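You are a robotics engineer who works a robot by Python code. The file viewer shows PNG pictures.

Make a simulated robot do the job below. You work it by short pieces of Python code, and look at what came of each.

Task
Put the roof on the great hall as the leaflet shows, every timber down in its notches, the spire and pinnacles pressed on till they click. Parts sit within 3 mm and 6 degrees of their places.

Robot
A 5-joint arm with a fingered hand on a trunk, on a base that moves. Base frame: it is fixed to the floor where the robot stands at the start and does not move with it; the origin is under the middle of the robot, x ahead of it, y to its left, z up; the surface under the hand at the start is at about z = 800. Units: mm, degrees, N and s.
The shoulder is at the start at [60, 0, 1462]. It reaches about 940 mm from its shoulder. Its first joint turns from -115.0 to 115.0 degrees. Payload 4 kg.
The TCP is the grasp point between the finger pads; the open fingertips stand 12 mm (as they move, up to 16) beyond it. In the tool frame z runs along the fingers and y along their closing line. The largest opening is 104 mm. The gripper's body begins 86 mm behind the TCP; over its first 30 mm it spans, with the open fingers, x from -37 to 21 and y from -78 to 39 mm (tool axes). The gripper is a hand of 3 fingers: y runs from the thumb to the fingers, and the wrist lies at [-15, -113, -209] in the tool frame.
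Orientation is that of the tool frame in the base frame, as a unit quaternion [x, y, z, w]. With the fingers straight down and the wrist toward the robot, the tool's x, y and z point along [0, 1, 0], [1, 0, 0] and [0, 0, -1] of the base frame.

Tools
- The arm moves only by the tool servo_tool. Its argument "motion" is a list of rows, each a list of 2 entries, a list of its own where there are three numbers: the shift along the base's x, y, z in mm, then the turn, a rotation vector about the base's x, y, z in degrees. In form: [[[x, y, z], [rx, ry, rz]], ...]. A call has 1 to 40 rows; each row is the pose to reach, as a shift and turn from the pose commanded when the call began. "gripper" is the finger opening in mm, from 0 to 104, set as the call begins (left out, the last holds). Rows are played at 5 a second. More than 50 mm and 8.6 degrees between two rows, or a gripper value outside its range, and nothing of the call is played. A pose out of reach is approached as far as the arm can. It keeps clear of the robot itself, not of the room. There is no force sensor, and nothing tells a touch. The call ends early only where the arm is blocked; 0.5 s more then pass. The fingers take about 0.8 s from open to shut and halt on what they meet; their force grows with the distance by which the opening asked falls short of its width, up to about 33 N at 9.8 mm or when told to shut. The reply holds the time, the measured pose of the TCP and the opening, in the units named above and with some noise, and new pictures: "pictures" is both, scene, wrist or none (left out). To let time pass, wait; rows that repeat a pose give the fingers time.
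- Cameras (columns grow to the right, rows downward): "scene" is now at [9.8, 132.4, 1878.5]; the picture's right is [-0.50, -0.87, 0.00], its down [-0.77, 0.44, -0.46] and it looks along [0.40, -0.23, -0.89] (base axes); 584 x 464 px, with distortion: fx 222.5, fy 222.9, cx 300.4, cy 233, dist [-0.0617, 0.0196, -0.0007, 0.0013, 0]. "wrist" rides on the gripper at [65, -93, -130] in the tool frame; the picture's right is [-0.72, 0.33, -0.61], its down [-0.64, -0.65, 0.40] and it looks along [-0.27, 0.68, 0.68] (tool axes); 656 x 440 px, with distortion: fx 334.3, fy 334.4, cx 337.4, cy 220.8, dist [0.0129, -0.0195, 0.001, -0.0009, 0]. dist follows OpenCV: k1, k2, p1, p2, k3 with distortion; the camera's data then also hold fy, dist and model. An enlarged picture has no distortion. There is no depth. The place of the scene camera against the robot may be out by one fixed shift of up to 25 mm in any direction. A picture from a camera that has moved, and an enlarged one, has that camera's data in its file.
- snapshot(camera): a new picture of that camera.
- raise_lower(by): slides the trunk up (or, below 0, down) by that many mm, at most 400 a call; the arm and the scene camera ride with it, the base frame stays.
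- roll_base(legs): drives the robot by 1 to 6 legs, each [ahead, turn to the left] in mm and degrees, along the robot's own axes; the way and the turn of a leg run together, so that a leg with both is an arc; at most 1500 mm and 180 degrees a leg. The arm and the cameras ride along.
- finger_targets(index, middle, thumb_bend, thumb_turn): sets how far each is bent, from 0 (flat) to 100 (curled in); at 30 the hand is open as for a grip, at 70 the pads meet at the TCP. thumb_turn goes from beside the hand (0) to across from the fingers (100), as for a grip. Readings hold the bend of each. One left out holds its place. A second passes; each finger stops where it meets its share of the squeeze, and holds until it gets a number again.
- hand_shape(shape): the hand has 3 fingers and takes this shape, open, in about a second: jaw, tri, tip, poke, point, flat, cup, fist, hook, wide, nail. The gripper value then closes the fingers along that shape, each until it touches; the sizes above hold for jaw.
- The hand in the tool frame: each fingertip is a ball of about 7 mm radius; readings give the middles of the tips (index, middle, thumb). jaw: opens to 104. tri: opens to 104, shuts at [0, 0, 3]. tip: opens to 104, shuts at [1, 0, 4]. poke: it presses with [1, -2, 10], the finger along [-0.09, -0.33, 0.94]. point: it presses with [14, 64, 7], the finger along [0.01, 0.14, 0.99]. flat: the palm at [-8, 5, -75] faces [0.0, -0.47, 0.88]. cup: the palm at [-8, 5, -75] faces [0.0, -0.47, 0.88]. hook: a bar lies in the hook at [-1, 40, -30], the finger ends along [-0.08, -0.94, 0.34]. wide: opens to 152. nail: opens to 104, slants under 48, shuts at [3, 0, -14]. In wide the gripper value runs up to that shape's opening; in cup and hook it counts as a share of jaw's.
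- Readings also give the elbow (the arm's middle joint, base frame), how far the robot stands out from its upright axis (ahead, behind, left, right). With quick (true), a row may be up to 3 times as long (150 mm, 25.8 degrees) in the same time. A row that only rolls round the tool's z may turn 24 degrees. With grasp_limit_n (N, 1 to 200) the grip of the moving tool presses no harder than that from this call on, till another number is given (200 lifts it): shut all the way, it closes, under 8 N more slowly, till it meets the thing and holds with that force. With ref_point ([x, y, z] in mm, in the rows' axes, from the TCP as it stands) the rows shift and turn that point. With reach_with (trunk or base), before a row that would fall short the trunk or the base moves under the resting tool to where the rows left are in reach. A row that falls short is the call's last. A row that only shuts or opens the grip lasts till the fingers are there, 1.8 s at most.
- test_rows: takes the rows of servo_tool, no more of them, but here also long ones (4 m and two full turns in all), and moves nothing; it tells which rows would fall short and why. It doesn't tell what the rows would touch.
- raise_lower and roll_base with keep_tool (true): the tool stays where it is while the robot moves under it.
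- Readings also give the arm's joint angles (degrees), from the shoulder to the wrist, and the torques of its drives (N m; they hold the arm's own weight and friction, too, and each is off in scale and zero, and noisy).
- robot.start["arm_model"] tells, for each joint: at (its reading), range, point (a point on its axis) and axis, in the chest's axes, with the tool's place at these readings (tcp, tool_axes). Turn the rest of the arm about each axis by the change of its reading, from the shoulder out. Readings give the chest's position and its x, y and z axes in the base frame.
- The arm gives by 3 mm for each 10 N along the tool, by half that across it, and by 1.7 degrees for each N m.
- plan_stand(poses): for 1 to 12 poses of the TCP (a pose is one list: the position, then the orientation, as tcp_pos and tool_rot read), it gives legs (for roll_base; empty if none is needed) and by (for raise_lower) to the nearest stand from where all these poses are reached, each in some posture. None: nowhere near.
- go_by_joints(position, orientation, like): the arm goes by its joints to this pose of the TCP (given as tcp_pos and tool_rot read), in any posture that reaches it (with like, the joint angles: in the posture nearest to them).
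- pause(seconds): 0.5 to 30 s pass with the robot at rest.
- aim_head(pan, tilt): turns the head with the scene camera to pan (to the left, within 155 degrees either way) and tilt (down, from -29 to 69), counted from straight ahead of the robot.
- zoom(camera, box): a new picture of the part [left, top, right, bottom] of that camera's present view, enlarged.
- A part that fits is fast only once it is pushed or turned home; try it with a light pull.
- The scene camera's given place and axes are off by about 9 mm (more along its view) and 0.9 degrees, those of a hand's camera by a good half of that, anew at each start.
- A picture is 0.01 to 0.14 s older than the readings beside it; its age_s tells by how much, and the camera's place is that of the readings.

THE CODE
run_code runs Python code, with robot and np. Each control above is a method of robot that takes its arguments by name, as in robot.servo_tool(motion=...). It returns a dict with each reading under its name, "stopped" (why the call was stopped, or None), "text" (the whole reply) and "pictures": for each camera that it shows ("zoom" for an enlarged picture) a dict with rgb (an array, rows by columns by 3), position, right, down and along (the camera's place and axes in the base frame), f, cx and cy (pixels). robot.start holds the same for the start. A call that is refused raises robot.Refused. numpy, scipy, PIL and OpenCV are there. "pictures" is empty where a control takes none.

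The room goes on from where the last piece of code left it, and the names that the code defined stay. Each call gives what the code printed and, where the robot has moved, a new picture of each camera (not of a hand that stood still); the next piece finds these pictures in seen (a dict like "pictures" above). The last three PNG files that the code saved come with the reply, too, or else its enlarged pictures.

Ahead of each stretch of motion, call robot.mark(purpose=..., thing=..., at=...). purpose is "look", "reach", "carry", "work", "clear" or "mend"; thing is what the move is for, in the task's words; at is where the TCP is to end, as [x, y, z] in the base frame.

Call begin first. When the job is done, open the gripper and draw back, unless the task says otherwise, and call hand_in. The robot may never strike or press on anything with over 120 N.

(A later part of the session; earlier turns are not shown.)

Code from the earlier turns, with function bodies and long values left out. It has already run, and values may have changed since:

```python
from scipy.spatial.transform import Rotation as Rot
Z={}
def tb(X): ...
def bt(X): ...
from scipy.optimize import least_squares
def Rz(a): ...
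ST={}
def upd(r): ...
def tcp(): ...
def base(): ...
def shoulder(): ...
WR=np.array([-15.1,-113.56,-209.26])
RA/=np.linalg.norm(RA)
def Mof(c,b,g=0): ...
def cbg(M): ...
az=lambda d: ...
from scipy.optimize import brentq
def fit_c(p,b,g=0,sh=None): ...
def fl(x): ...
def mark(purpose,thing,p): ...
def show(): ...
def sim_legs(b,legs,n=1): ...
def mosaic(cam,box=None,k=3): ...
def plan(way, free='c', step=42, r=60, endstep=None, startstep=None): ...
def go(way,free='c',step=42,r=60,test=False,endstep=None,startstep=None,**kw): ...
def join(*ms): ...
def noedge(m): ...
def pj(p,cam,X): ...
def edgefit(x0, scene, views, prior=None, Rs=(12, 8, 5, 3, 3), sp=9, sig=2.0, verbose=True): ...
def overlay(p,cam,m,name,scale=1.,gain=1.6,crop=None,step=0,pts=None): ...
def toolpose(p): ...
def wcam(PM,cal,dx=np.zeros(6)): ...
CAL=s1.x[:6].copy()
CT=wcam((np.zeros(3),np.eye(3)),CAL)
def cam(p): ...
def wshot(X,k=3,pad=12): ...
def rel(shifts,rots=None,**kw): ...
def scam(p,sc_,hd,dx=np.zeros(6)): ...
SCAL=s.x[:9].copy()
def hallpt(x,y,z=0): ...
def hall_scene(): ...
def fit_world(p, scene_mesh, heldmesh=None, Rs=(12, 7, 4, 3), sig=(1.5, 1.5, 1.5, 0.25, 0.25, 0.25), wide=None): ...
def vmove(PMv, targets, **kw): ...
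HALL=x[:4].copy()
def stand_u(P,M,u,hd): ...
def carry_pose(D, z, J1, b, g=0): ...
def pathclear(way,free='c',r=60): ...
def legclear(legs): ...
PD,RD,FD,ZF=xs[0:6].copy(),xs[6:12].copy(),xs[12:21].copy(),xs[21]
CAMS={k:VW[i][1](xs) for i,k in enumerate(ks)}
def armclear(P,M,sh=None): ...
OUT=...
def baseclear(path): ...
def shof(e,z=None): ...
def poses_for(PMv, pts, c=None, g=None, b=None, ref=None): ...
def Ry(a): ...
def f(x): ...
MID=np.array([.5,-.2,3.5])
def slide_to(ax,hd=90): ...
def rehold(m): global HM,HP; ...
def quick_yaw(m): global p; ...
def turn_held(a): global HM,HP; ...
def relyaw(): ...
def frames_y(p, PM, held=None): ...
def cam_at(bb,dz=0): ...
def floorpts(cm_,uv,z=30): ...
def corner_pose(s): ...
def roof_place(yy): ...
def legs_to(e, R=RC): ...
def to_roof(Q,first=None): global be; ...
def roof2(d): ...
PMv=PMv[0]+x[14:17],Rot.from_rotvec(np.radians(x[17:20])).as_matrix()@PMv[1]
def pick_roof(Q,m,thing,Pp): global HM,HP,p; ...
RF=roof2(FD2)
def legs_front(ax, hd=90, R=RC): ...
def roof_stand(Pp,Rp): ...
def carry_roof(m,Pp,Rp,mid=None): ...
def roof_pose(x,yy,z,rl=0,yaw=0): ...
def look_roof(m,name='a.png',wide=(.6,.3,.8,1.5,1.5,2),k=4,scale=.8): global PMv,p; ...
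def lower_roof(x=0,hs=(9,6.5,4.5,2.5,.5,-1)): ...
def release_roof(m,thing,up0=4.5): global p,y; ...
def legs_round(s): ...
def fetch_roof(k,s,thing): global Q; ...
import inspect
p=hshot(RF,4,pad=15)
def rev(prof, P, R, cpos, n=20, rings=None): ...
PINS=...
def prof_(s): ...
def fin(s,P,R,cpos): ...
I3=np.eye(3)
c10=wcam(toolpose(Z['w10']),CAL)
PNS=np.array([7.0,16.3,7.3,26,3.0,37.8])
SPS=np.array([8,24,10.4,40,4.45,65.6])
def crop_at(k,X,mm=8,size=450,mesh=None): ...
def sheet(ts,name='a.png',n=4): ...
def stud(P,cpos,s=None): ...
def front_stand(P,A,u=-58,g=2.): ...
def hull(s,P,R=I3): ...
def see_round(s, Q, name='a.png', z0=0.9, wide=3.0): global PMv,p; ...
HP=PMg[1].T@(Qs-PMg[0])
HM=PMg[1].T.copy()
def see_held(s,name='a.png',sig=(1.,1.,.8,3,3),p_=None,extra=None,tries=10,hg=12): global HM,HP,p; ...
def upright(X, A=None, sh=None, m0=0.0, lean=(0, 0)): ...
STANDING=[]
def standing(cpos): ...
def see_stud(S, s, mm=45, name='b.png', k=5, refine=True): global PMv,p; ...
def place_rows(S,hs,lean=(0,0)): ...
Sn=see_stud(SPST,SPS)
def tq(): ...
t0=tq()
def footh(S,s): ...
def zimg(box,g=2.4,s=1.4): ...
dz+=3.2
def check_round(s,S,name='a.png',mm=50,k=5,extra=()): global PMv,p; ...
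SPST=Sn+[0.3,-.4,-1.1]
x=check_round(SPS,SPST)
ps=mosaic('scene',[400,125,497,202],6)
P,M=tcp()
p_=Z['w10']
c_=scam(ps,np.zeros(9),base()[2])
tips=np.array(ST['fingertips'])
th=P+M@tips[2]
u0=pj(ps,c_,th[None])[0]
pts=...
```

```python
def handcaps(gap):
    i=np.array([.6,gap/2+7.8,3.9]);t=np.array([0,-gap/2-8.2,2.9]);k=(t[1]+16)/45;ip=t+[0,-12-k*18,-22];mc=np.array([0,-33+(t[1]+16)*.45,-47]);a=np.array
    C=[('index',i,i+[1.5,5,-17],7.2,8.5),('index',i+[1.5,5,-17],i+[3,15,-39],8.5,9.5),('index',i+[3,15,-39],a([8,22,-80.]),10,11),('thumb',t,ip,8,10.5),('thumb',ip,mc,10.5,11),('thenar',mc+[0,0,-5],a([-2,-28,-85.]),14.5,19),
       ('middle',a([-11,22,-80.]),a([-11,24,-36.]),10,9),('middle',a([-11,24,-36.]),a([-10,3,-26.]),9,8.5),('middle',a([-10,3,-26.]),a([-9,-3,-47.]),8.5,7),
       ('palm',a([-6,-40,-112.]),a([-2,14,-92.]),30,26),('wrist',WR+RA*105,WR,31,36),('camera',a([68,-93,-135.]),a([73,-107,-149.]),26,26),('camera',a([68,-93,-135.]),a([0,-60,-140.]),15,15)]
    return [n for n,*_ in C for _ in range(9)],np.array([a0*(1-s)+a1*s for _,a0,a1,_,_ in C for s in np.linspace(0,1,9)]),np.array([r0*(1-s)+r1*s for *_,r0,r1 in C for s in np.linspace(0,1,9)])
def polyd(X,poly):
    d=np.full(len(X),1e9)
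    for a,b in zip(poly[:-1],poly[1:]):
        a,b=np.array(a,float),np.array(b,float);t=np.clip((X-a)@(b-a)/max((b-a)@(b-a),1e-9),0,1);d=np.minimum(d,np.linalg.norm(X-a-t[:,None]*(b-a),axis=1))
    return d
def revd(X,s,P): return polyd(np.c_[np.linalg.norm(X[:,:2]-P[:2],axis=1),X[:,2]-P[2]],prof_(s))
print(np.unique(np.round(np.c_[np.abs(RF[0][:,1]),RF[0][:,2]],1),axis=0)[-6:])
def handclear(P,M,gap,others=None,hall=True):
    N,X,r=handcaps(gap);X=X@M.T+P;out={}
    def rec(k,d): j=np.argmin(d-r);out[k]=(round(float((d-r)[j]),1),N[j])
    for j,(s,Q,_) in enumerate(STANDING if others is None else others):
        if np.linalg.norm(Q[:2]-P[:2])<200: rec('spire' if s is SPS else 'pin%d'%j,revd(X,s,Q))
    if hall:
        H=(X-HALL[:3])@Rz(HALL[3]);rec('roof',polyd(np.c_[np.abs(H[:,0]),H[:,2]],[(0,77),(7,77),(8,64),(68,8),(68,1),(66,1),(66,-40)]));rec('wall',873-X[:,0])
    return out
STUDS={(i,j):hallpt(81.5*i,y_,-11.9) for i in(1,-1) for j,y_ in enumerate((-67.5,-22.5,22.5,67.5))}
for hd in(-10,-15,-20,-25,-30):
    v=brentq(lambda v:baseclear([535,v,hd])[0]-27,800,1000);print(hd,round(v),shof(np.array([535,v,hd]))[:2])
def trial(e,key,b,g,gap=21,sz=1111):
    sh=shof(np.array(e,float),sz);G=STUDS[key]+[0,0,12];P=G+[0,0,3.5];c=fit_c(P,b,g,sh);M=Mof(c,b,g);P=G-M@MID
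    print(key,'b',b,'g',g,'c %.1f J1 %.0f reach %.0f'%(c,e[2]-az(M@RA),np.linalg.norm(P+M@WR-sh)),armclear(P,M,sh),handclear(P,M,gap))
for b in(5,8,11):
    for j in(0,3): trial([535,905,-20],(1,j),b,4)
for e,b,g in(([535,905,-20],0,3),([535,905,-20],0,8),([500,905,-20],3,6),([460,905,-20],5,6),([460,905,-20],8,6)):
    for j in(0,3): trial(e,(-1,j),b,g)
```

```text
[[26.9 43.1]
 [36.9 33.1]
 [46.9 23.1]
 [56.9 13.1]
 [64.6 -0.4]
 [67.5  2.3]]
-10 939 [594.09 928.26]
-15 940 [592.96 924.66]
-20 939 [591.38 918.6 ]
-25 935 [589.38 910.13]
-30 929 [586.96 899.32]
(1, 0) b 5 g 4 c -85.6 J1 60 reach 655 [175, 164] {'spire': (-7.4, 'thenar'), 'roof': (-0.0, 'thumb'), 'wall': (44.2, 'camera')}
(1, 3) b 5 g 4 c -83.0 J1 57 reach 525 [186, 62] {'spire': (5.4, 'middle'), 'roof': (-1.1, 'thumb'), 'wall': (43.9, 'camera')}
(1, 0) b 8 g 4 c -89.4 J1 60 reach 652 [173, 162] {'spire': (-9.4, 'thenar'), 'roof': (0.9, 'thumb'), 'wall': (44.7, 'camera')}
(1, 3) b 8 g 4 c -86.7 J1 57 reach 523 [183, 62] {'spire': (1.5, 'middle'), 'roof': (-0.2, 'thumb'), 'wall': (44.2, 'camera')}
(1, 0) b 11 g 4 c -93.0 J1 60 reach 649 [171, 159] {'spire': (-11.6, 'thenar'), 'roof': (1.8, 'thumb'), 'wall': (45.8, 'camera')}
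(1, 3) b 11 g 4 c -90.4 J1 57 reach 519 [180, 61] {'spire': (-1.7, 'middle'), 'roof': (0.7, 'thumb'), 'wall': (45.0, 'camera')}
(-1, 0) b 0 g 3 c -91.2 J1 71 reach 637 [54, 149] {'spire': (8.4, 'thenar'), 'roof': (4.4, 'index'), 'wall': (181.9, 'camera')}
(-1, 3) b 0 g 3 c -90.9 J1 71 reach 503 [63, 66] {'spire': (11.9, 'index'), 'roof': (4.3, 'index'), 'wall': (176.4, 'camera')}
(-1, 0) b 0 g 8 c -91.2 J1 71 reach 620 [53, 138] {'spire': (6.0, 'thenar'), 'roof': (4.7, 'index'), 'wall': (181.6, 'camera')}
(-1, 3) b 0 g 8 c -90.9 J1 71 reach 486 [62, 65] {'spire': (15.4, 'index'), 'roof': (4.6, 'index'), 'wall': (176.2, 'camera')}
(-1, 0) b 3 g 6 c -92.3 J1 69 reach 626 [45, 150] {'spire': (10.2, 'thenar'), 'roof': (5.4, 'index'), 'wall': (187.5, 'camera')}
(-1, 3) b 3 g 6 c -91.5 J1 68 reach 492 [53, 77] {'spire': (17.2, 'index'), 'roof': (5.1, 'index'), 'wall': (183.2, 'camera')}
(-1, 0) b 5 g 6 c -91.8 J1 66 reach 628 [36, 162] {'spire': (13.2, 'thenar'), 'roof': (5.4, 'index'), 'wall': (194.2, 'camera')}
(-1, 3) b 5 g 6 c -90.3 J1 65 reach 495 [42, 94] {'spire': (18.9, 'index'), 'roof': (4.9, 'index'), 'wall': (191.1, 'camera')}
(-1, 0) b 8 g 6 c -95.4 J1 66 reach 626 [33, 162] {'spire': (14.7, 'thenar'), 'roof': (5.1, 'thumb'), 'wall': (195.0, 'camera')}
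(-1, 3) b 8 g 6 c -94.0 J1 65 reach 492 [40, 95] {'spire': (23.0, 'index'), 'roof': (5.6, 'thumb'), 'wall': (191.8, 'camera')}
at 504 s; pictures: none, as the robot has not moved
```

```python
print(tcp()[0],base(),ST['shape'],ST['t'] if 't' in ST else '')
def revd(X,s,P): return polyd(np.c_[X[:,2]-P[2],np.linalg.norm(X[:,:2]-P[:2],axis=1)],prof_(s))
def handclear(P,M,gap,others=None,hall=True):
    N,X,r=handcaps(gap);X=X@M.T+P;out={}
    def rec(k,d): j=np.argmin(d-r);out[k]=(round(float((d-r)[j]),1),N[j])
    for j,(s,Q,_) in enumerate(STANDING if others is None else others):
        if np.linalg.norm(Q[:2]-P[:2])<(200 if s is SPS else 80): rec('spire' if s is SPS else 'pin%d'%j,revd(X,s,Q))
    if hall:
        H=(X-HALL[:3])@Rz(HALL[3]);rec('roof',polyd(np.c_[np.abs(H[:,0]),H[:,2]],[(0,77),(7,77),(8,64.5),(68,3.8),(65,.8),(65,-40)]));rec('wall',873-X[:,0])
    return out
print(OUT.round(0).tolist()[::max(1,len(OUT)//40)])
for hd in(0,-10,-20,-30,-35,-40,-45,-50):
    v=brentq(lambda v:baseclear([535,v,hd])[0]-25,800,1000);print(hd,round(v),shof(np.array([535,v,hd]))[:2])
for b,g in((6,7),(9,7),(12,7)):
    for j in(0,1,3): trial([535,937,-20],(1,j),b,g)
for e,b,g in(([535,937,-20],0,7),([500,937,-15],3,7),([460,937,-10],5,7),([460,937,-10],7,9)):
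    for j in(0,1,3): trial(e,(-1,j),b,g)
```

```text
[ 675.54  188.69 1050.8 ] [-63.1 290.4  89.9] tri 503.6
[[286.0, 0.0], [284.0, 30.0], [280.0, 59.0], [272.0, 88.0], [261.0, 116.0], [248.0, 143.0], [231.0, 168.0], [213.0, 191.0], [191.0, 213.0], [168.0, 231.0], [143.0, 248.0], [116.0, 261.0], [88.0, 272.0], [59.0, 280.0], [30.0, 284.0], [0.0, 286.0], [-30.0, 284.0], [-59.0, 280.0], [-88.0, 272.0], [-116.0, 261.0], [-143.0, 248.0], [-168.0, 231.0], [-191.0, 213.0], [-213.0, 191.0], [-231.0, 168.0], [-248.0, 143.0], [-261.0, 116.0], [-272.0, 88.0], [-280.0, 59.0], [-284.0, 30.0], [-286.0, 0.0], [-284.0, -30.0], [-280.0, -59.0], [-272.0, -88.0], [-261.0, -116.0], [-248.0, -143.0], [-231.0, -168.0], [-213.0, -191.0], [-191.0, -213.0], [-168.0, -231.0], [-143.0, -248.0], [-116.0, -261.0], [-88.0, -272.0], [-59.0, -280.0], [-30.0, -284.0], [-0.0, -286.0], [30.0, -284.0], [59.0, -280.0], [88.0, -272.0], [116.0, -261.0], [143.0, -248.0], [168.0, -231.0], [191.0, -213.0], [213.0, -191.0], [231.0, -168.0], [248.0, -143.0], [261.0, -116.0], [272.0, -88.0], [280.0, -59.0], [284.0, -30.0], [-90.0, -326.0], [-90.0, 326.0], [0.0, -326.0], [0.0, 326.0], [90.0, -326.0], [90.0, 326.0]]
0 926 [595. 926.]
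-10 937 [594.09 926.26]
-20 937 [591.38 916.6 ]
-30 927 [586.96 897.32]
-35 919 [584.15 884.25]
-40 908 [580.96 869.01]
-45 894 [577.43 851.73]
Traceback (most recent call last):
  File "code209", line 13, in <module>
    v=brentq(lambda v:baseclear([535,v,hd])[0]-25,800,1000);print(hd,round(v),shof(np.array([535,v,hd]))[:2])
ValueError: f(a) and f(b) must have different signs
at 504 s; pictures: none, as the robot has not moved
```

```python
for b,g in((7,8),(10,8),(13,8),(10,10)):
    for j in(0,1,3): trial([535,928,0],(1,j),b,g)
print()
for j in(0,1): trial([535,910,-40],(1,j),12,3)
print()
for e,b,g in(([535,928,0],0,6),([490,928,0],3,7),([450,928,0],6,7)):
    for j in(0,1,3): trial(e,(-1,j),b,g)
```

```text
(1, 0) b 7 g 8 c -88.3 J1 80 reach 682 [160, 216] {'spire': (7.5, 'wrist'), 'roof': (1.4, 'thumb'), 'wall': (44.5, 'camera')}
(1, 1) b 7 g 8 c -87.6 J1 80 reach 639 [176, 151] {'spire': (21.4, 'palm'), 'roof': (1.1, 'thumb'), 'wall': (44.0, 'camera')}
(1, 3) b 7 g 8 c -85.9 J1 78 reach 552 [183, 93] {'spire': (56.5, 'palm'), 'roof': (0.4, 'thumb'), 'wall': (43.8, 'camera')}
(1, 0) b 10 g 8 c -91.7 J1 81 reach 680 [160, 212] {'spire': (4.3, 'wrist'), 'roof': (2.2, 'thumb'), 'wall': (45.3, 'camera')}
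(1, 1) b 10 g 8 c -91.0 J1 80 reach 636 [174, 149] {'spire': (18.3, 'palm'), 'roof': (1.9, 'thumb'), 'wall': (44.8, 'camera')}
(1, 3) b 10 g 8 c -89.4 J1 78 reach 549 [180, 92] {'spire': (53.4, 'palm'), 'roof': (1.2, 'thumb'), 'wall': (44.4, 'camera')}
(1, 0) b 13 g 8 c -95.0 J1 81 reach 677 [161, 206] {'spire': (1.2, 'wrist'), 'roof': (2.9, 'thumb'), 'wall': (46.5, 'camera')}
(1, 1) b 13 g 8 c -94.4 J1 80 reach 633 [172, 147] {'spire': (15.1, 'palm'), 'roof': (2.7, 'thumb'), 'wall': (45.9, 'camera')}
(1, 3) b 13 g 8 c -92.8 J1 78 reach 546 [178, 92] {'spire': (50.8, 'palm'), 'roof': (2.0, 'thumb'), 'wall': (45.4, 'camera')}
(1, 0) b 10 g 10 c -91.3 J1 81 reach 674 [163, 202] {'spire': (3.0, 'wrist'), 'roof': (1.7, 'thumb'), 'wall': (46.0, 'camera')}
(1, 1) b 10 g 10 c -90.7 J1 80 reach 630 [173, 146] {'spire': (18.7, 'palm'), 'roof': (1.4, 'thumb'), 'wall': (45.5, 'camera')}
(1, 3) b 10 g 10 c -89.0 J1 78 reach 544 [179, 92] {'spire': (55.6, 'palm'), 'roof': (0.7, 'thumb'), 'wall': (45.3, 'camera')}

(1, 0) b 12 g 3 c -93.6 J1 39 reach 640 [169, 147] {'spire': (2.7, 'wrist'), 'roof': (3.2, 'thumb'), 'wall': (47.7, 'camera')}
(1, 1) b 12 g 3 c -92.7 J1 38 reach 597 [173, 105] {'spire': (14.2, 'palm'), 'roof': (2.9, 'thumb'), 'wall': (47.3, 'camera')}

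(-1, 0) b 0 g 6 c -91.4 J1 91 reach 670 [54, 195] {'spire': (14.3, 'camera'), 'roof': (5.3, 'index'), 'wall': (181.3, 'camera')}
(-1, 1) b 0 g 6 c -91.4 J1 91 reach 626 [57, 142] {'spire': (48.8, 'palm'), 'roof': (5.3, 'index'), 'wall': (179.5, 'camera')}
(-1, 3) b 0 g 6 c -91.2 J1 91 reach 536 [63, 93] {'spire': (68.9, 'palm'), 'roof': (5.2, 'index'), 'wall': (175.8, 'camera')}
(-1, 0) b 3 g 7 c -91.8 J1 88 reach 667 [44, 199] {'spire': (19.2, 'camera'), 'roof': (5.7, 'index'), 'wall': (188.4, 'camera')}
(-1, 1) b 3 g 7 c -91.6 J1 88 reach 622 [46, 150] {'spire': (54.1, 'palm'), 'roof': (5.6, 'index'), 'wall': (186.9, 'camera')}
(-1, 3) b 3 g 7 c -91.0 J1 88 reach 533 [51, 106] {'spire': (73.9, 'palm'), 'roof': (5.4, 'index'), 'wall': (184.2, 'camera')}
(-1, 0) b 6 g 7 c -92.6 J1 86 reach 668 [34, 211] {'spire': (22.5, 'camera'), 'roof': (6.0, 'thumb'), 'wall': (195.0, 'camera')}
(-1, 1) b 6 g 7 c -92.2 J1 85 reach 623 [37, 163] {'spire': (59.2, 'palm'), 'roof': (5.9, 'index'), 'wall': (193.9, 'camera')}
(-1, 3) b 6 g 7 c -91.2 J1 84 reach 535 [41, 121] {'spire': (77.3, 'index'), 'roof': (5.6, 'index'), 'wall': (191.9, 'camera')}
at 504 s; pictures: none, as the robot has not moved
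```

```python
ps=mosaic('scene',[130,130,350,290],3);c_=scam(ps,SCAL,base()[2])
pts=[[u,v,0] for u in(600,700,800,850,873) for v in(600,800,1000,1200,1400,1600)]
overlay(ps,c_,None,'a.png',min(2.2,1700/ps['rgb'].shape[1]),gain=1.8,pts=pts,step=100);print(ps['rgb'].shape,(pj(ps,c_,np.array([[873,1000,0],[600,1000,0],[873,1600,0.]]))).round())
```

```text
(481, 660, 3) [[515. 316.]
 [462. 374.]
 [378. 237.]]
at 504 s; pictures: a.png
```

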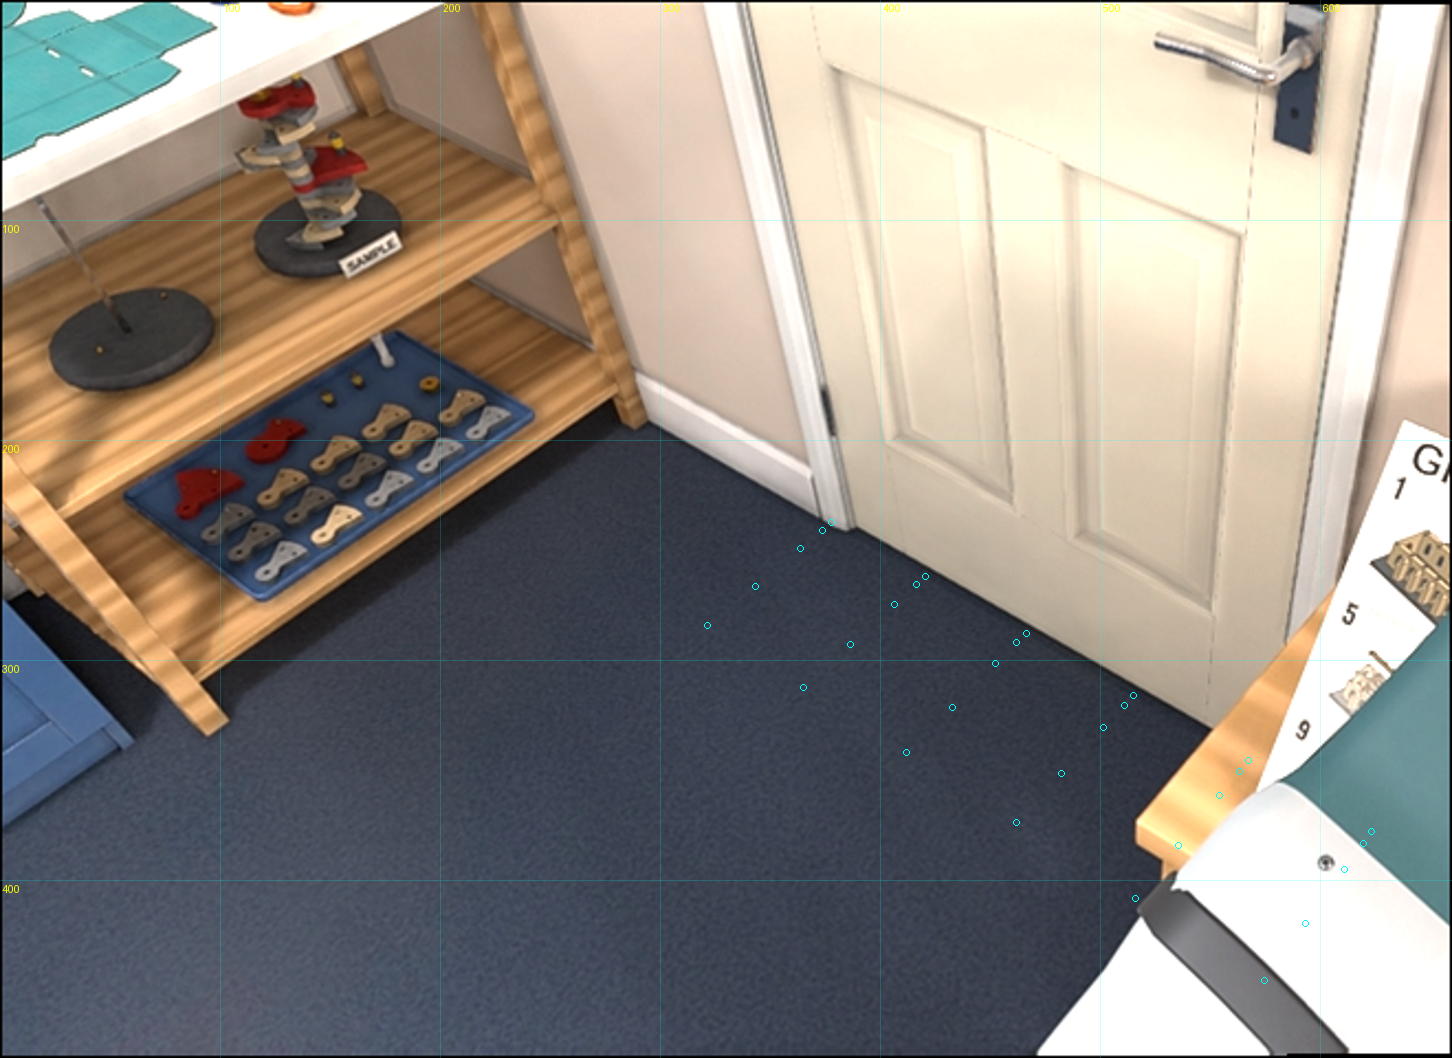

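```python
PQ={k:np.array([*v,ZF]) for k,v in PINS.items()}
def tray_others(k): return [(PNS,Q_,I3) for j,Q_ in PQ.items() if j!=k]
def pin_stand(k,A,b,g,u=-58):
    M0=Mof(0,b,g);M=Rz(A-az(M0@RA))@M0;P=PQ[k]+[0,0,13]-M@MID;ax,D=stand_u(P,M,u,90)
    print(k,'c %.1f'%cbg(M)[0],'stand',ax,'D %.0f'%D,handclear(P,M,21,tray_others(k),False));return ax,M
for b in(3,5,7): trial([560,925,0],(1,0),b,7,sz=1111)
BG=(5.5,7.)
for A in(8,12,16): ax,M_=pin_stand('h',A,*BG)
ax,M_=pin_stand('h',10,*BG);legs=slide_to(ax,90);print(legs,baseclear(sim_legs(base(),legs,6)).min(),legclear(legs))
def over_pin(k,b,g,zvia=900,dvia=(0,0)):
    G=PQ[k]+[0,0,50];c=fit_c(G,b,g);Pa=G-Mof(c,b,g)@MID;c=fit_c(Pa,b,g)
    way=[[Pa[0]+dvia[0],Pa[1]+dvia[1],zvia,c,b,g],[*Pa,c,b,g]];cl=pathclear(way,r=60);print('c %.1f'%c,cl)
    if min(cl)>22: return go(way,r=60,step=46,endstep=9,gripper=20)
mark('reach','pinnacle',PQ['h']+[0,0,16.5])
r=upd(robot.roll_base(legs=legs));show()
if not r['stopped']:
    r=upd(robot.raise_lower(by=-100));show();r=upd(robot.hand_shape(shape='tip'))
    if over_pin('h',*BG,zvia=905) is not None: Qs=see_round(PNS,PQ['h'],z0=0)
```

```text
(1, 0) b 3 g 7 c -85.3 J1 82 reach 681 [176, 211] {'spire': (14.2, 'wrist'), 'roof': (0.9, 'thumb'), 'wall': (39.9, 'camera')}
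(1, 0) b 5 g 7 c -87.7 J1 82 reach 680 [176, 209] {'spire': (12.1, 'wrist'), 'roof': (1.6, 'thumb'), 'wall': (40.0, 'camera')}
(1, 0) b 7 g 7 c -90.1 J1 82 reach 678 [175, 207] {'spire': (10.0, 'wrist'), 'roof': (2.2, 'thumb'), 'wall': (40.4, 'camera')}
h c 1.7 stand [ -58.   -286.35] D 454 {'pin5': (41.5, 'index'), 'pin6': (7.3, 'index')}
h c 5.7 stand [ -58.   -328.82] D 462 {'pin5': (42.7, 'index'), 'pin6': (8.4, 'index')}
h c 9.7 stand [ -58.   -372.68] D 474 {'pin5': (42.9, 'middle'), 'pin6': (9.5, 'index')}
h c 3.7 stand [ -58.   -307.44] D 458 {'pin5': (42.1, 'index'), 'pin6': (7.8, 'index')}
[[-298.935, 1.128], [-298.935, -1.028]] 36.76369937409879 [130 153]
t 507.4 tcp [ 684.67 -404.75 1050.7 ] cbg [-14.2    0.66   1.84] misfit 0.06 gap 34.0 base [ -52.63 -305.27   90.6 ] sh [ -51.32 -245.42 1210.86] J [103.8, 54.3, 0.0, 62.0, 0.0, 24.8, 1.0]
t 509.2 tcp [ 684.46 -404.39  951.2 ] cbg [-14.2    0.66   1.84] misfit 0.10 gap 34.0 base [ -52.59 -305.05   90.6 ] sh [ -50.2  -245.   1111.51] J [103.8, 54.3, 0.0, 61.9, 0.0, 24.8, 1.0]
c 3.6 [142 250]
t 512.9 tcp [ 527.01 -124.39  858.9 ] cbg [3.68 5.54 7.02] misfit 0.19 gap 20.3 base [ -52.59 -305.05   90.6 ] sh [ -50.2  -245.   1111.51] J [80.5, 40.6, 0.0, 111.2, 0.0, -16.2, 7.7]
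q 0.74 part [ 525.84 -122.76  805.34] sd [0.26 0.11 0.42] tips from part [[3.6, 19.4, -50.6], [-5.1, 4.6, -101.4], [2.8, -6.9, -51.7]]
at 513 s; pictures: scene, wrist, a.png
```

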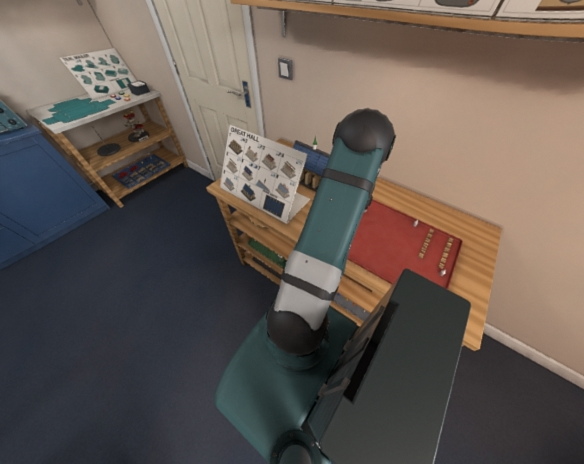

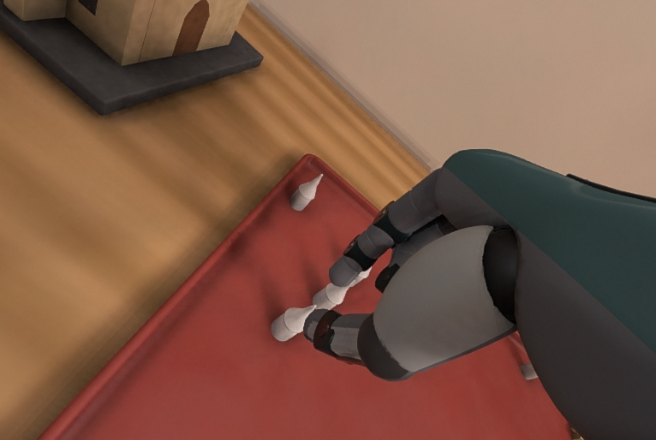

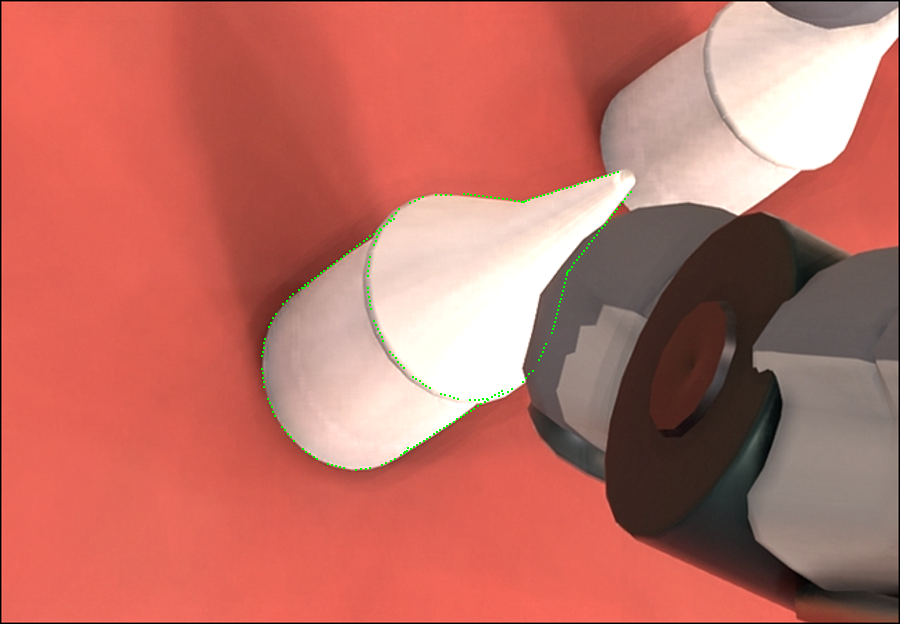

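```python
print(ST['fingertips'],ST['finger_gap'],ST['bend'])
pp=mosaic('wrist',[265,235,385,360],5)
def ring(c,r=7.2):
    d=c-CT[0];d/=np.linalg.norm(d);a=np.cross(d,[0,0,1.]);a/=np.linalg.norm(a);b=np.cross(d,a);return [c+r*(a*np.cos(t)+b*np.sin(t)) for t in np.linspace(0,6.28,24)]
t=np.array(ST['fingertips']);overlay(pp,CT,None,'a.png',1.4,gain=1.8,pts=ring(t[0])+ring(t[2],8))
```

```text
[[0.7, 11.7, 2.1], [-8.0, -3.1, -48.7], [-0.1, -14.6, 1.0]] 20.3 [68.0, 94.0, 62.0, 100.0]
at 513 s; pictures: a.png
```

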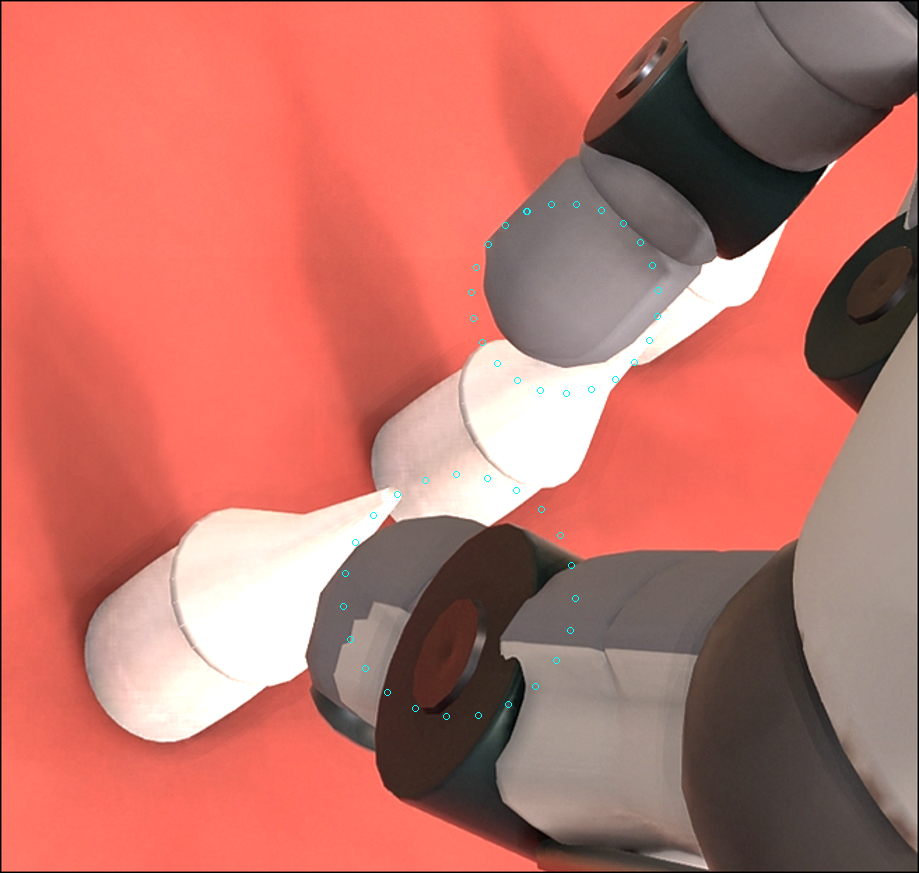

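```python
def pick_pin(k,Qs,b,g,key,N=6,hg=13):
    global HP,HM
    T9=poses_for(PMv,[Qs+[0,0,h] for h in (41,29,19,hg+1,hg)],b=b,g=g,ref=MID);print(handclear(*T9[-1],20,tray_others(k),False));r=vmove(PMv,T9);print(ST['joint torques'])
    PMg=T9[-1];HP=PMg[1].T@(Qs-PMg[0]);HM=PMg[1].T.copy();del PQ[k]
    mark('carry','pinnacle',STUDS[key]+[0,0,16.5])
    r=rel([[0,0,0]]*4+[[0,0,h] for h in (2,8,22,42)],gripper=0,grasp_limit_n=N);print(ST['fingertips'],ST['joint torques'])
    see_held(PNS,hg=hg)
pick_pin('h',Qs,*BG,(1,0))
```

```text
{'pin5': (44.5, 'index'), 'pin6': (10.0, 'index')}
t 514.2 tcp [ 526.51 -124.84  822.5 ] cbg [3.84 5.53 7.02] misfit 0.43 gap 19.4 base [ -52.59 -305.05   90.6 ] sh [ -50.2  -245.   1111.51] J [80.4, 45.7, 0.0, 110.0, 0.0, -20.1, 7.8]
[0.97, -14.48, -0.18, -4.65, -0.04, -0.55, -0.16]
t 516.7 tcp [ 526.83 -122.98  863.2 ] cbg [3.85 5.44 6.95] misfit 0.09 gap 10.1 base [ -52.59 -305.05   90.6 ] sh [ -50.11 -244.98 1111.4 ] J [80.4, 39.8, 0.0, 111.6, 0.0, -15.7, 7.9]
[[1.5, 10.1, 3.7], [-8.4, -2.5, -59.4], [-0.5, -14.0, 3.2]] [1.13, -14.39, -0.06, -4.71, -0.02, -0.46, -0.18]
held q 0.75 change [-0.76 -0.06  0.56 -0.68 -5.46] sd [0.36 0.16 0.44 0.18 0.38] HP [-0.92 -1.25 15.76] lean u,v [-5.4  0.7] tips [[10.9, 1.7, 12.6], [-2.3, -16.1, 73.8], [-13.0, -1.8, 12.2]]
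at 517 s; pictures: scene, wrist, a.png
```

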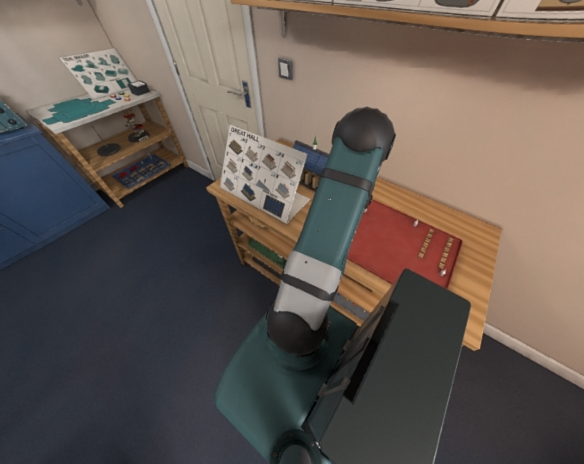

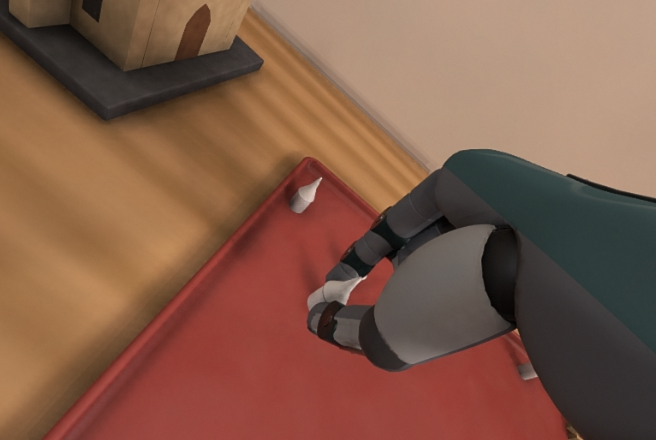

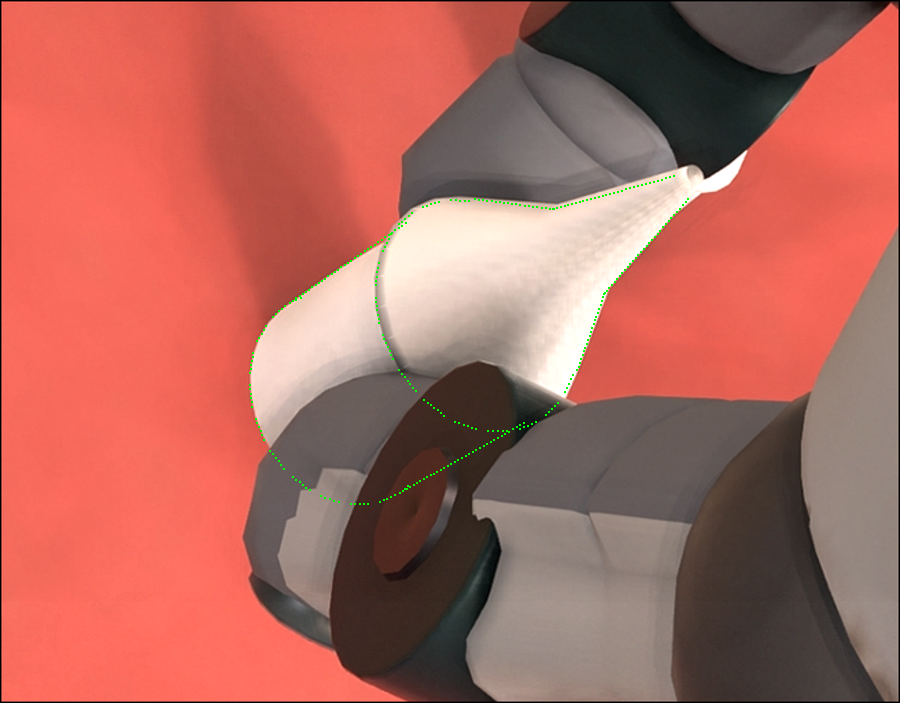

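```python
P,M=tcp();am=robot.start['arm_model'];print([ (j.get('range')) for j in am['joints']] if 'joints' in am else am.keys())
for D in(670,680,686,690,694,698):
    Pc,Mc=carry_pose(D,889,100,5.5,2);row=[fl(bt(Pc-P)),fl(np.degrees(bt(Rot.from_matrix(Mc@M.T).as_rotvec())))]
    print(D,round(np.linalg.norm(Pc+Mc@WR-shoulder()),1),robot.test_rows(motion=[row])['text'][:150])
see_held(PNS,hg=13)
for e in([560,925,0],[560,938,-20],[558,929,-30],[555,921,-35]):
    print(baseclear(e));trial(e,(1,0),5.5,2,sz=1111)
```

```text
dict_keys(['at', 'range', 'point', 'axis', 'slides', 'tcp', 'tool_axes'])
670 670.3 every row is in reach
fingertips at the last pose, as now bent (base frame): [[623.0, -543.0, 886.0], [602.0, -549.0, 947.0], [603.0, -532.0, 886.0]]
680 680.3 every row is in reach
fingertips at the last pose, as now bent (base frame): [[632.0, -548.0, 886.0], [611.0, -553.0, 947.0], [612.0, -536.0, 886.0]]
686 686.3 every row is in reach
fingertips at the last pose, as now bent (base frame): [[638.0, -550.0, 886.0], [616.0, -556.0, 947.0], [618.0, -539.0, 886.0]]
690 690.3 every row is in reach
fingertips at the last pose, as now bent (base frame): [[641.0, -552.0, 886.0], [620.0, -557.0, 947.0], [621.0, -540.0, 886.0]]
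694 694.3 every row is in reach
fingertips at the last pose, as now bent (base frame): [[645.0, -553.0, 886.0], [623.0, -559.0, 947.0], [625.0, -542.0, 886.0]]
698 698.3 every row is in reach
fingertips at the last pose, as now bent (base frame): [[648.0, -555.0, 886.0], [627.0, -561.0, 947.0], [628.0, -544.0, 886.0]]
held q 0.77 change [-0.26  0.15  0.41 -0.13 -0.17] sd [0.31 0.15 0.46 0.18 0.38] HP [-0.74 -1.45 15.37] lean u,v [-5.6  0.8] tips [[11.2, 1.6, 12.1], [-1.9, -16.4, 73.3], [-12.7, -2.0, 11.8]]
[9.]
(1, 0) b 5.5 g 2 c -89.0 J1 82 reach 696 [163, 257] {'spire': (13.8, 'wrist'), 'roof': (2.6, 'thumb'), 'wall': (38.4, 'camera')}
[9.17]
(1, 0) b 5.5 g 2 c -88.7 J1 62 reach 689 [169, 228] {'spire': (13.4, 'wrist'), 'roof': (2.5, 'thumb'), 'wall': (39.0, 'camera')}
[11.]
(1, 0) b 5.5 g 2 c -88.0 J1 51 reach 672 [178, 189] {'spire': (12.6, 'wrist'), 'roof': (2.2, 'thumb'), 'wall': (40.3, 'camera')}
[14.04]
(1, 0) b 5.5 g 2 c -87.5 J1 46 reach 661 [179, 171] {'spire': (12.0, 'wrist'), 'roof': (2.0, 'thumb'), 'wall': (41.4, 'camera')}
at 517 s; pictures: scene, wrist, a.png
```

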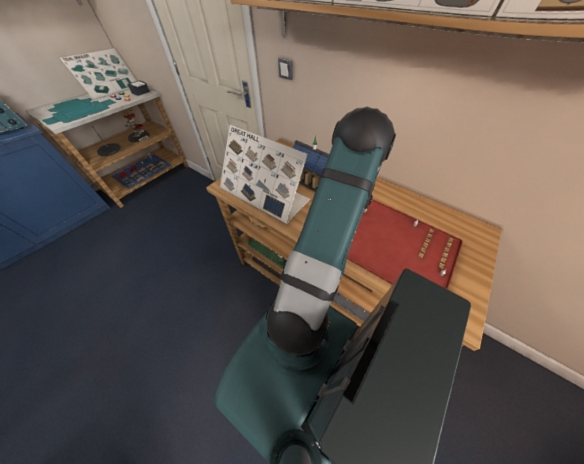

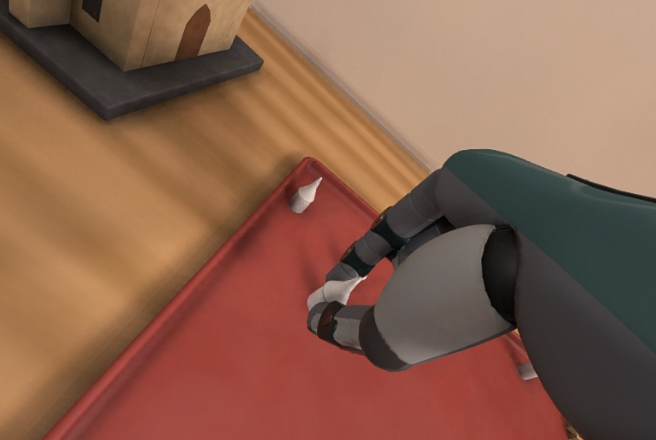

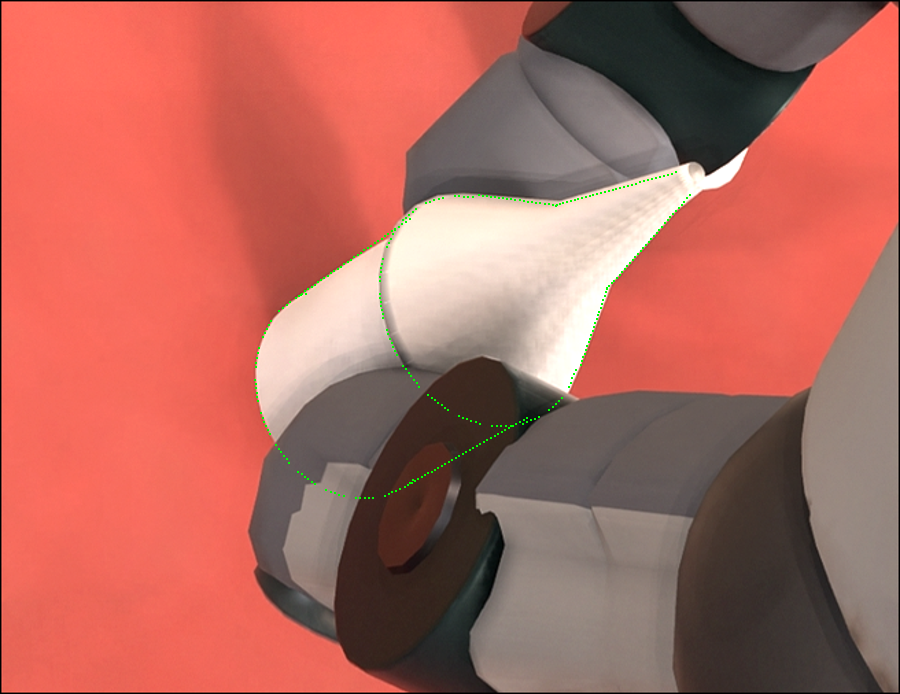

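```python
def baseclear(path):
    o=[]
    for q in np.atleast_2d(path):
        X=OUT@Rz(q[2])[:2,:2].T+q[:2];du=np.maximum(305-X[:,0],0);dv=np.maximum(np.maximum(X[:,1]-575,-672-X[:,1]),0)
        o.append(min(np.hypot(du,dv).min(),((880 if q[1]>800 else 855)-X[:,0]).min()))
    return np.array(o)
def legs_left(e,b=None):
    # forward along the front, round the left corner, in to the stand e
    b=base() if b is None else b;e=np.array(e,float);L=lambda x:[[x[0],x[1]],[x[2],x[3]],[x[4],x[5]]]
    def f(x):
        S_=sim_legs(b,L(x));cl=baseclear(sim_legs(b,L(x),10))
        return np.r_[(S_[-1,:2]-e[:2])*3,(S_[-1,2]-e[2])*6,(S_[1,0]+62)*.3,(S_[2,0]-305)*.05,np.minimum(cl[2:20]-34,0)*1.5,np.minimum(cl[20:]-25,0)*1.5,(x[2]/np.radians(-x[3])-365)*.05]
    return [fl(l) for l in L(least_squares(f,[575-b[1],0,570,-90,e[0]-305,e[2]]).x)]
def legs_back(ax):
    b=base();x=np.array(legs_left(b,np.r_[ax,90.]));return [fl(-l) for l in x[::-1]]
def route(legs):
    S_=sim_legs(base(),legs,10);bc=baseclear(S_);lc=legclear(legs);b=base();P,M=tcp();N,X,r_=handcaps(12);X=X@M.T+P-np.r_[b[:2],0]
    wu=max(((X@Rz(q[2]-b[2]).T)[:,0]+r_).max()+q[0] for q in S_);print(np.round(legs,1).tolist(),'ends',S_[-1],'base clear %.0f'%bc[1:].min(),'arm',lc,'hand u %.0f'%wu)
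    return bc[1:].min()>19 and min(lc)>22 and wu<850
def lift_carry(J1,D=620,z=1112,via=.45):
    c_,b_,g_=cbg(upright(STUDS[(1,0)],A=0)[1]);Pc,Mc=carry_pose(D,z,J1,b_,g_);P,M=tcp();Pv=P+(Pc-P)*[.25,.25,via]
    way=[[*Pv,*cbg(Mc)],[*Pc,*cbg(Mc)]];cl=pathclear(way,r=90);print(Pc,cbg(Mc),cl)
    if min(cl)>22: return go(way,r=90,step=46)
E10=[556,930,-30]
if lift_carry(81) is not None:
    legs=legs_left(E10);ok=route(legs);see_held(PNS,hg=13)
```

```text
[ 679.08 -100.   1112.  ] [1.13 6.65 1.43] [136 100]
t 518.7 tcp [ 677.94 -101.73 1111.5 ] cbg [1.01 6.65 1.53] misfit -0.03 gap 10.1 base [ -52.59 -305.05   90.6 ] sh [ -50.11 -244.98 1111.5 ] J [80.8, 44.3, 0.0, 53.7, 0.0, 42.8, 10.6]
[[941.4, -0.0], [577.1, -91.8], [263.0, -28.8]] ends [556. 930. -30.] base clear 28 arm [32 87] hand u 753
held q 0.61 change [ 0.03  0.15  0.19 -0.22 -0.14] sd [0.37 0.18 0.58 0.23 0.39] HP [-0.62 -1.38 15.19] lean u,v [-0.2  0.2] tips [[11.1, 1.4, 11.9], [-1.8, -16.8, 73.1], [-12.8, -2.1, 11.6]]
at 519 s; pictures: scene, wrist, a.png
```

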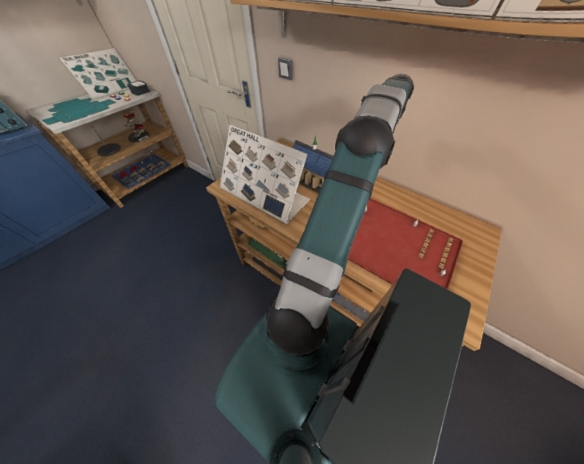

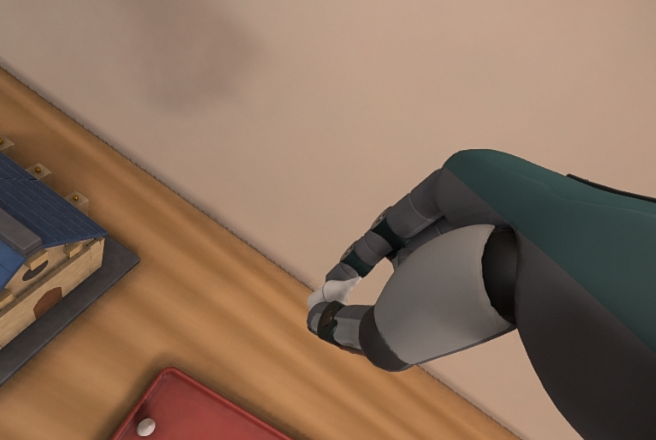

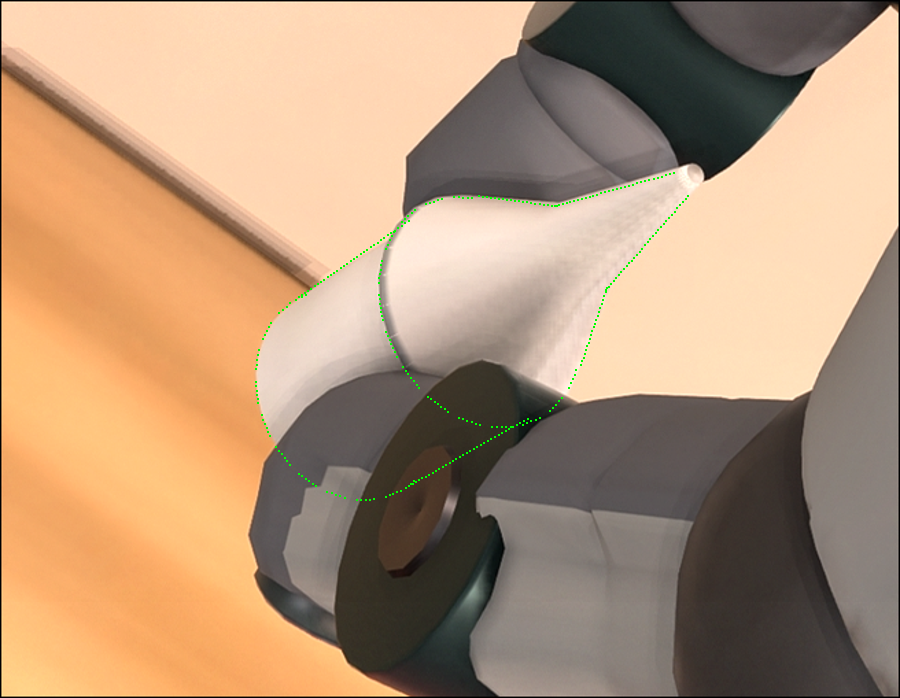

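```python
if ok:
    r=upd(robot.roll_base(legs=legs));show();print(r['stopped']);see_held(PNS,hg=13,sig=(.5,.5,.3,3,3))
    Pt,Mt_=upright(STUDS[(1,0)]);print(Pt,cbg(Mt_),np.linalg.norm(Pt+Mt_@WR-shoulder()),handclear(Pt,Mt_,19),baseclear(base()))
```

```text
t 529.6 tcp [ 372.2   199.21 1112.2 ] cbg [-119.71    6.98    1.56] misfit 0.02 gap 9.5 base [563.27 930.68 -29.9 ] sh [ 616.91  901.77 1111.9 ] J [80.9, 44.2, 0.0, 54.0, 0.0, 42.6, 11.0]
None
held q 0.86 change [ 0.86  0.2   0.21 -0.38  1.45] sd [0.17 0.09 0.26 0.18 0.4 ] HP [-0.52 -0.84 15.  ] lean u,v [-0.4 -1.1] tips [[10.9, 0.9, 11.4], [-4.1, -17.4, 72.7], [-11.8, -2.3, 12.5]]
[751.65 115.6  886.88] [-90.68   7.17   2.78] 669.5680026255279 {'spire': (10.9, 'wrist'), 'roof': (2.4, 'thumb'), 'wall': (40.1, 'camera')} [28.2]
at 530 s; pictures: scene, wrist, a.png
```

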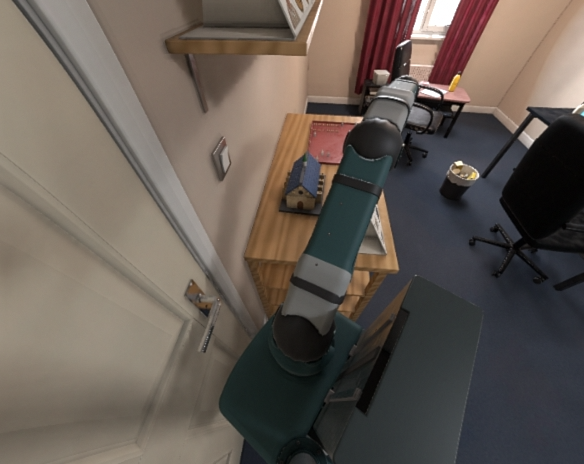

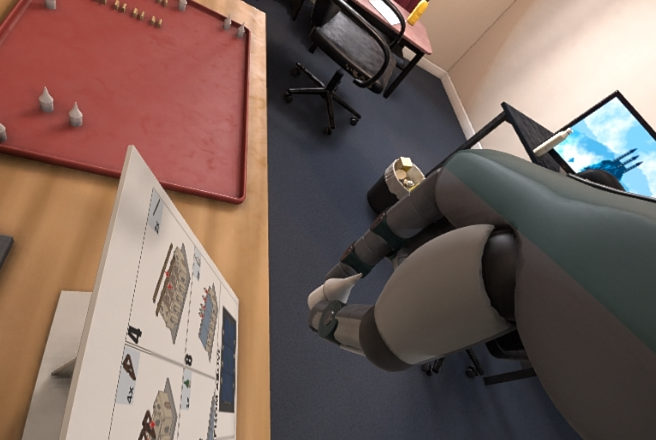

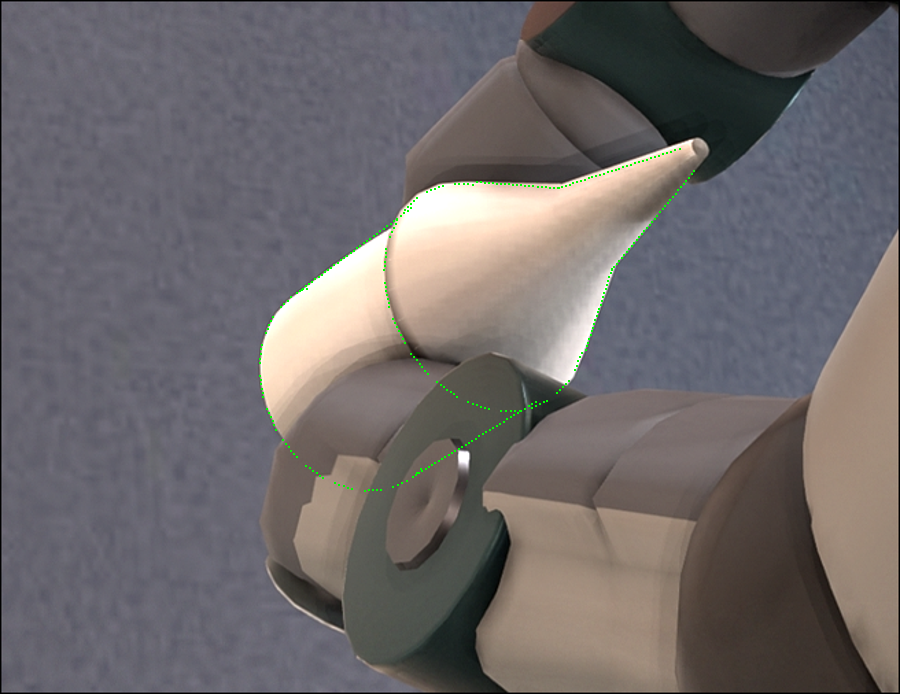

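```python
def pathhand(way,gap=12,r=60):
    p0,M0=tcp();best={}
    for row in plan(way,'c',14,r):
        for k,v in handclear(p0+tb(row[0]),Rot.from_rotvec(np.radians(tb(row[1]))).as_matrix()@M0,gap).items():
            if k not in best or v[0]<best[k][0]: best[k]=v
    return best
def down_to(key,h=45,r=80):
    Pt,Mt_=upright(STUDS[key]+[0,0,h]);P,M=tcp();d=(shoulder()-Pt)*[1,1,0];d/=np.linalg.norm(d);D=np.linalg.norm((Pt+Mt_@WR-shoulder())[:2]);back=max(0,D-635)
    Pv=Pt+d*back;Pv[2]=P[2]-4
    way=([[*Pv,*cbg(Mt_)]] if np.linalg.norm((Pv-P)[:2])>25 else [])+[[*(Pt+[0,0,60]),*cbg(Mt_)],[*Pt,*cbg(Mt_)]];cl=pathclear(way,r=r);hc=pathhand(way,r=r);print(cl,hc)
    if min(cl)>22 and hc['spire'][0]>7 and hc['wall'][0]>25: return go(way,r=r,step=44,endstep=9)
KEY=(1,0)
if down_to(KEY) is not None:
    see_held(PNS,hg=13,sig=(.5,.5,.3,3,3));Sn=see_stud(STUDS[KEY],PNS,mm=50,k=5)
```

```text
[31 58] {'roof': (29.2, 'thumb'), 'wall': (40.1, 'camera'), 'spire': (24.0, 'wrist')}
t 532.8 tcp [752.62 114.7  931.9 ] cbg [-90.6    7.26   3.03] misfit 0.14 gap 9.5 base [563.27 930.68 -29.9 ] sh [ 617.07  901.92 1111.9 ] J [51.8, 65.3, 0.0, 44.9, 0.0, 29.2, 11.1]
held q 0.74 change [-0.03  0.33 -0.03  0.7  -0.52] sd [0.19 0.09 0.25 0.24 0.54] HP [-0.04 -0.73 15.1 ] lean u,v [-0.8  0.8] tips [[10.7, -0.2, 11.4], [-3.5, -17.0, 72.9], [-11.3, -1.8, 12.2]]
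fit: [(553, 561, 0.55)]
tool corr [ 0.04  0.45  0.22  0.03 -0.39  0.2 ] sd [0.1  0.09 0.16 0.04 0.05 0.04]
fit: [(28, 28, 0.67)]
stud [-0.32 -0.13] [0.08 0.09]
foot - stud [ 2.04 -0.34 45.61] lean [-1.1  0.7]
at 533 s; pictures: scene, wrist, a.png, b.png
```

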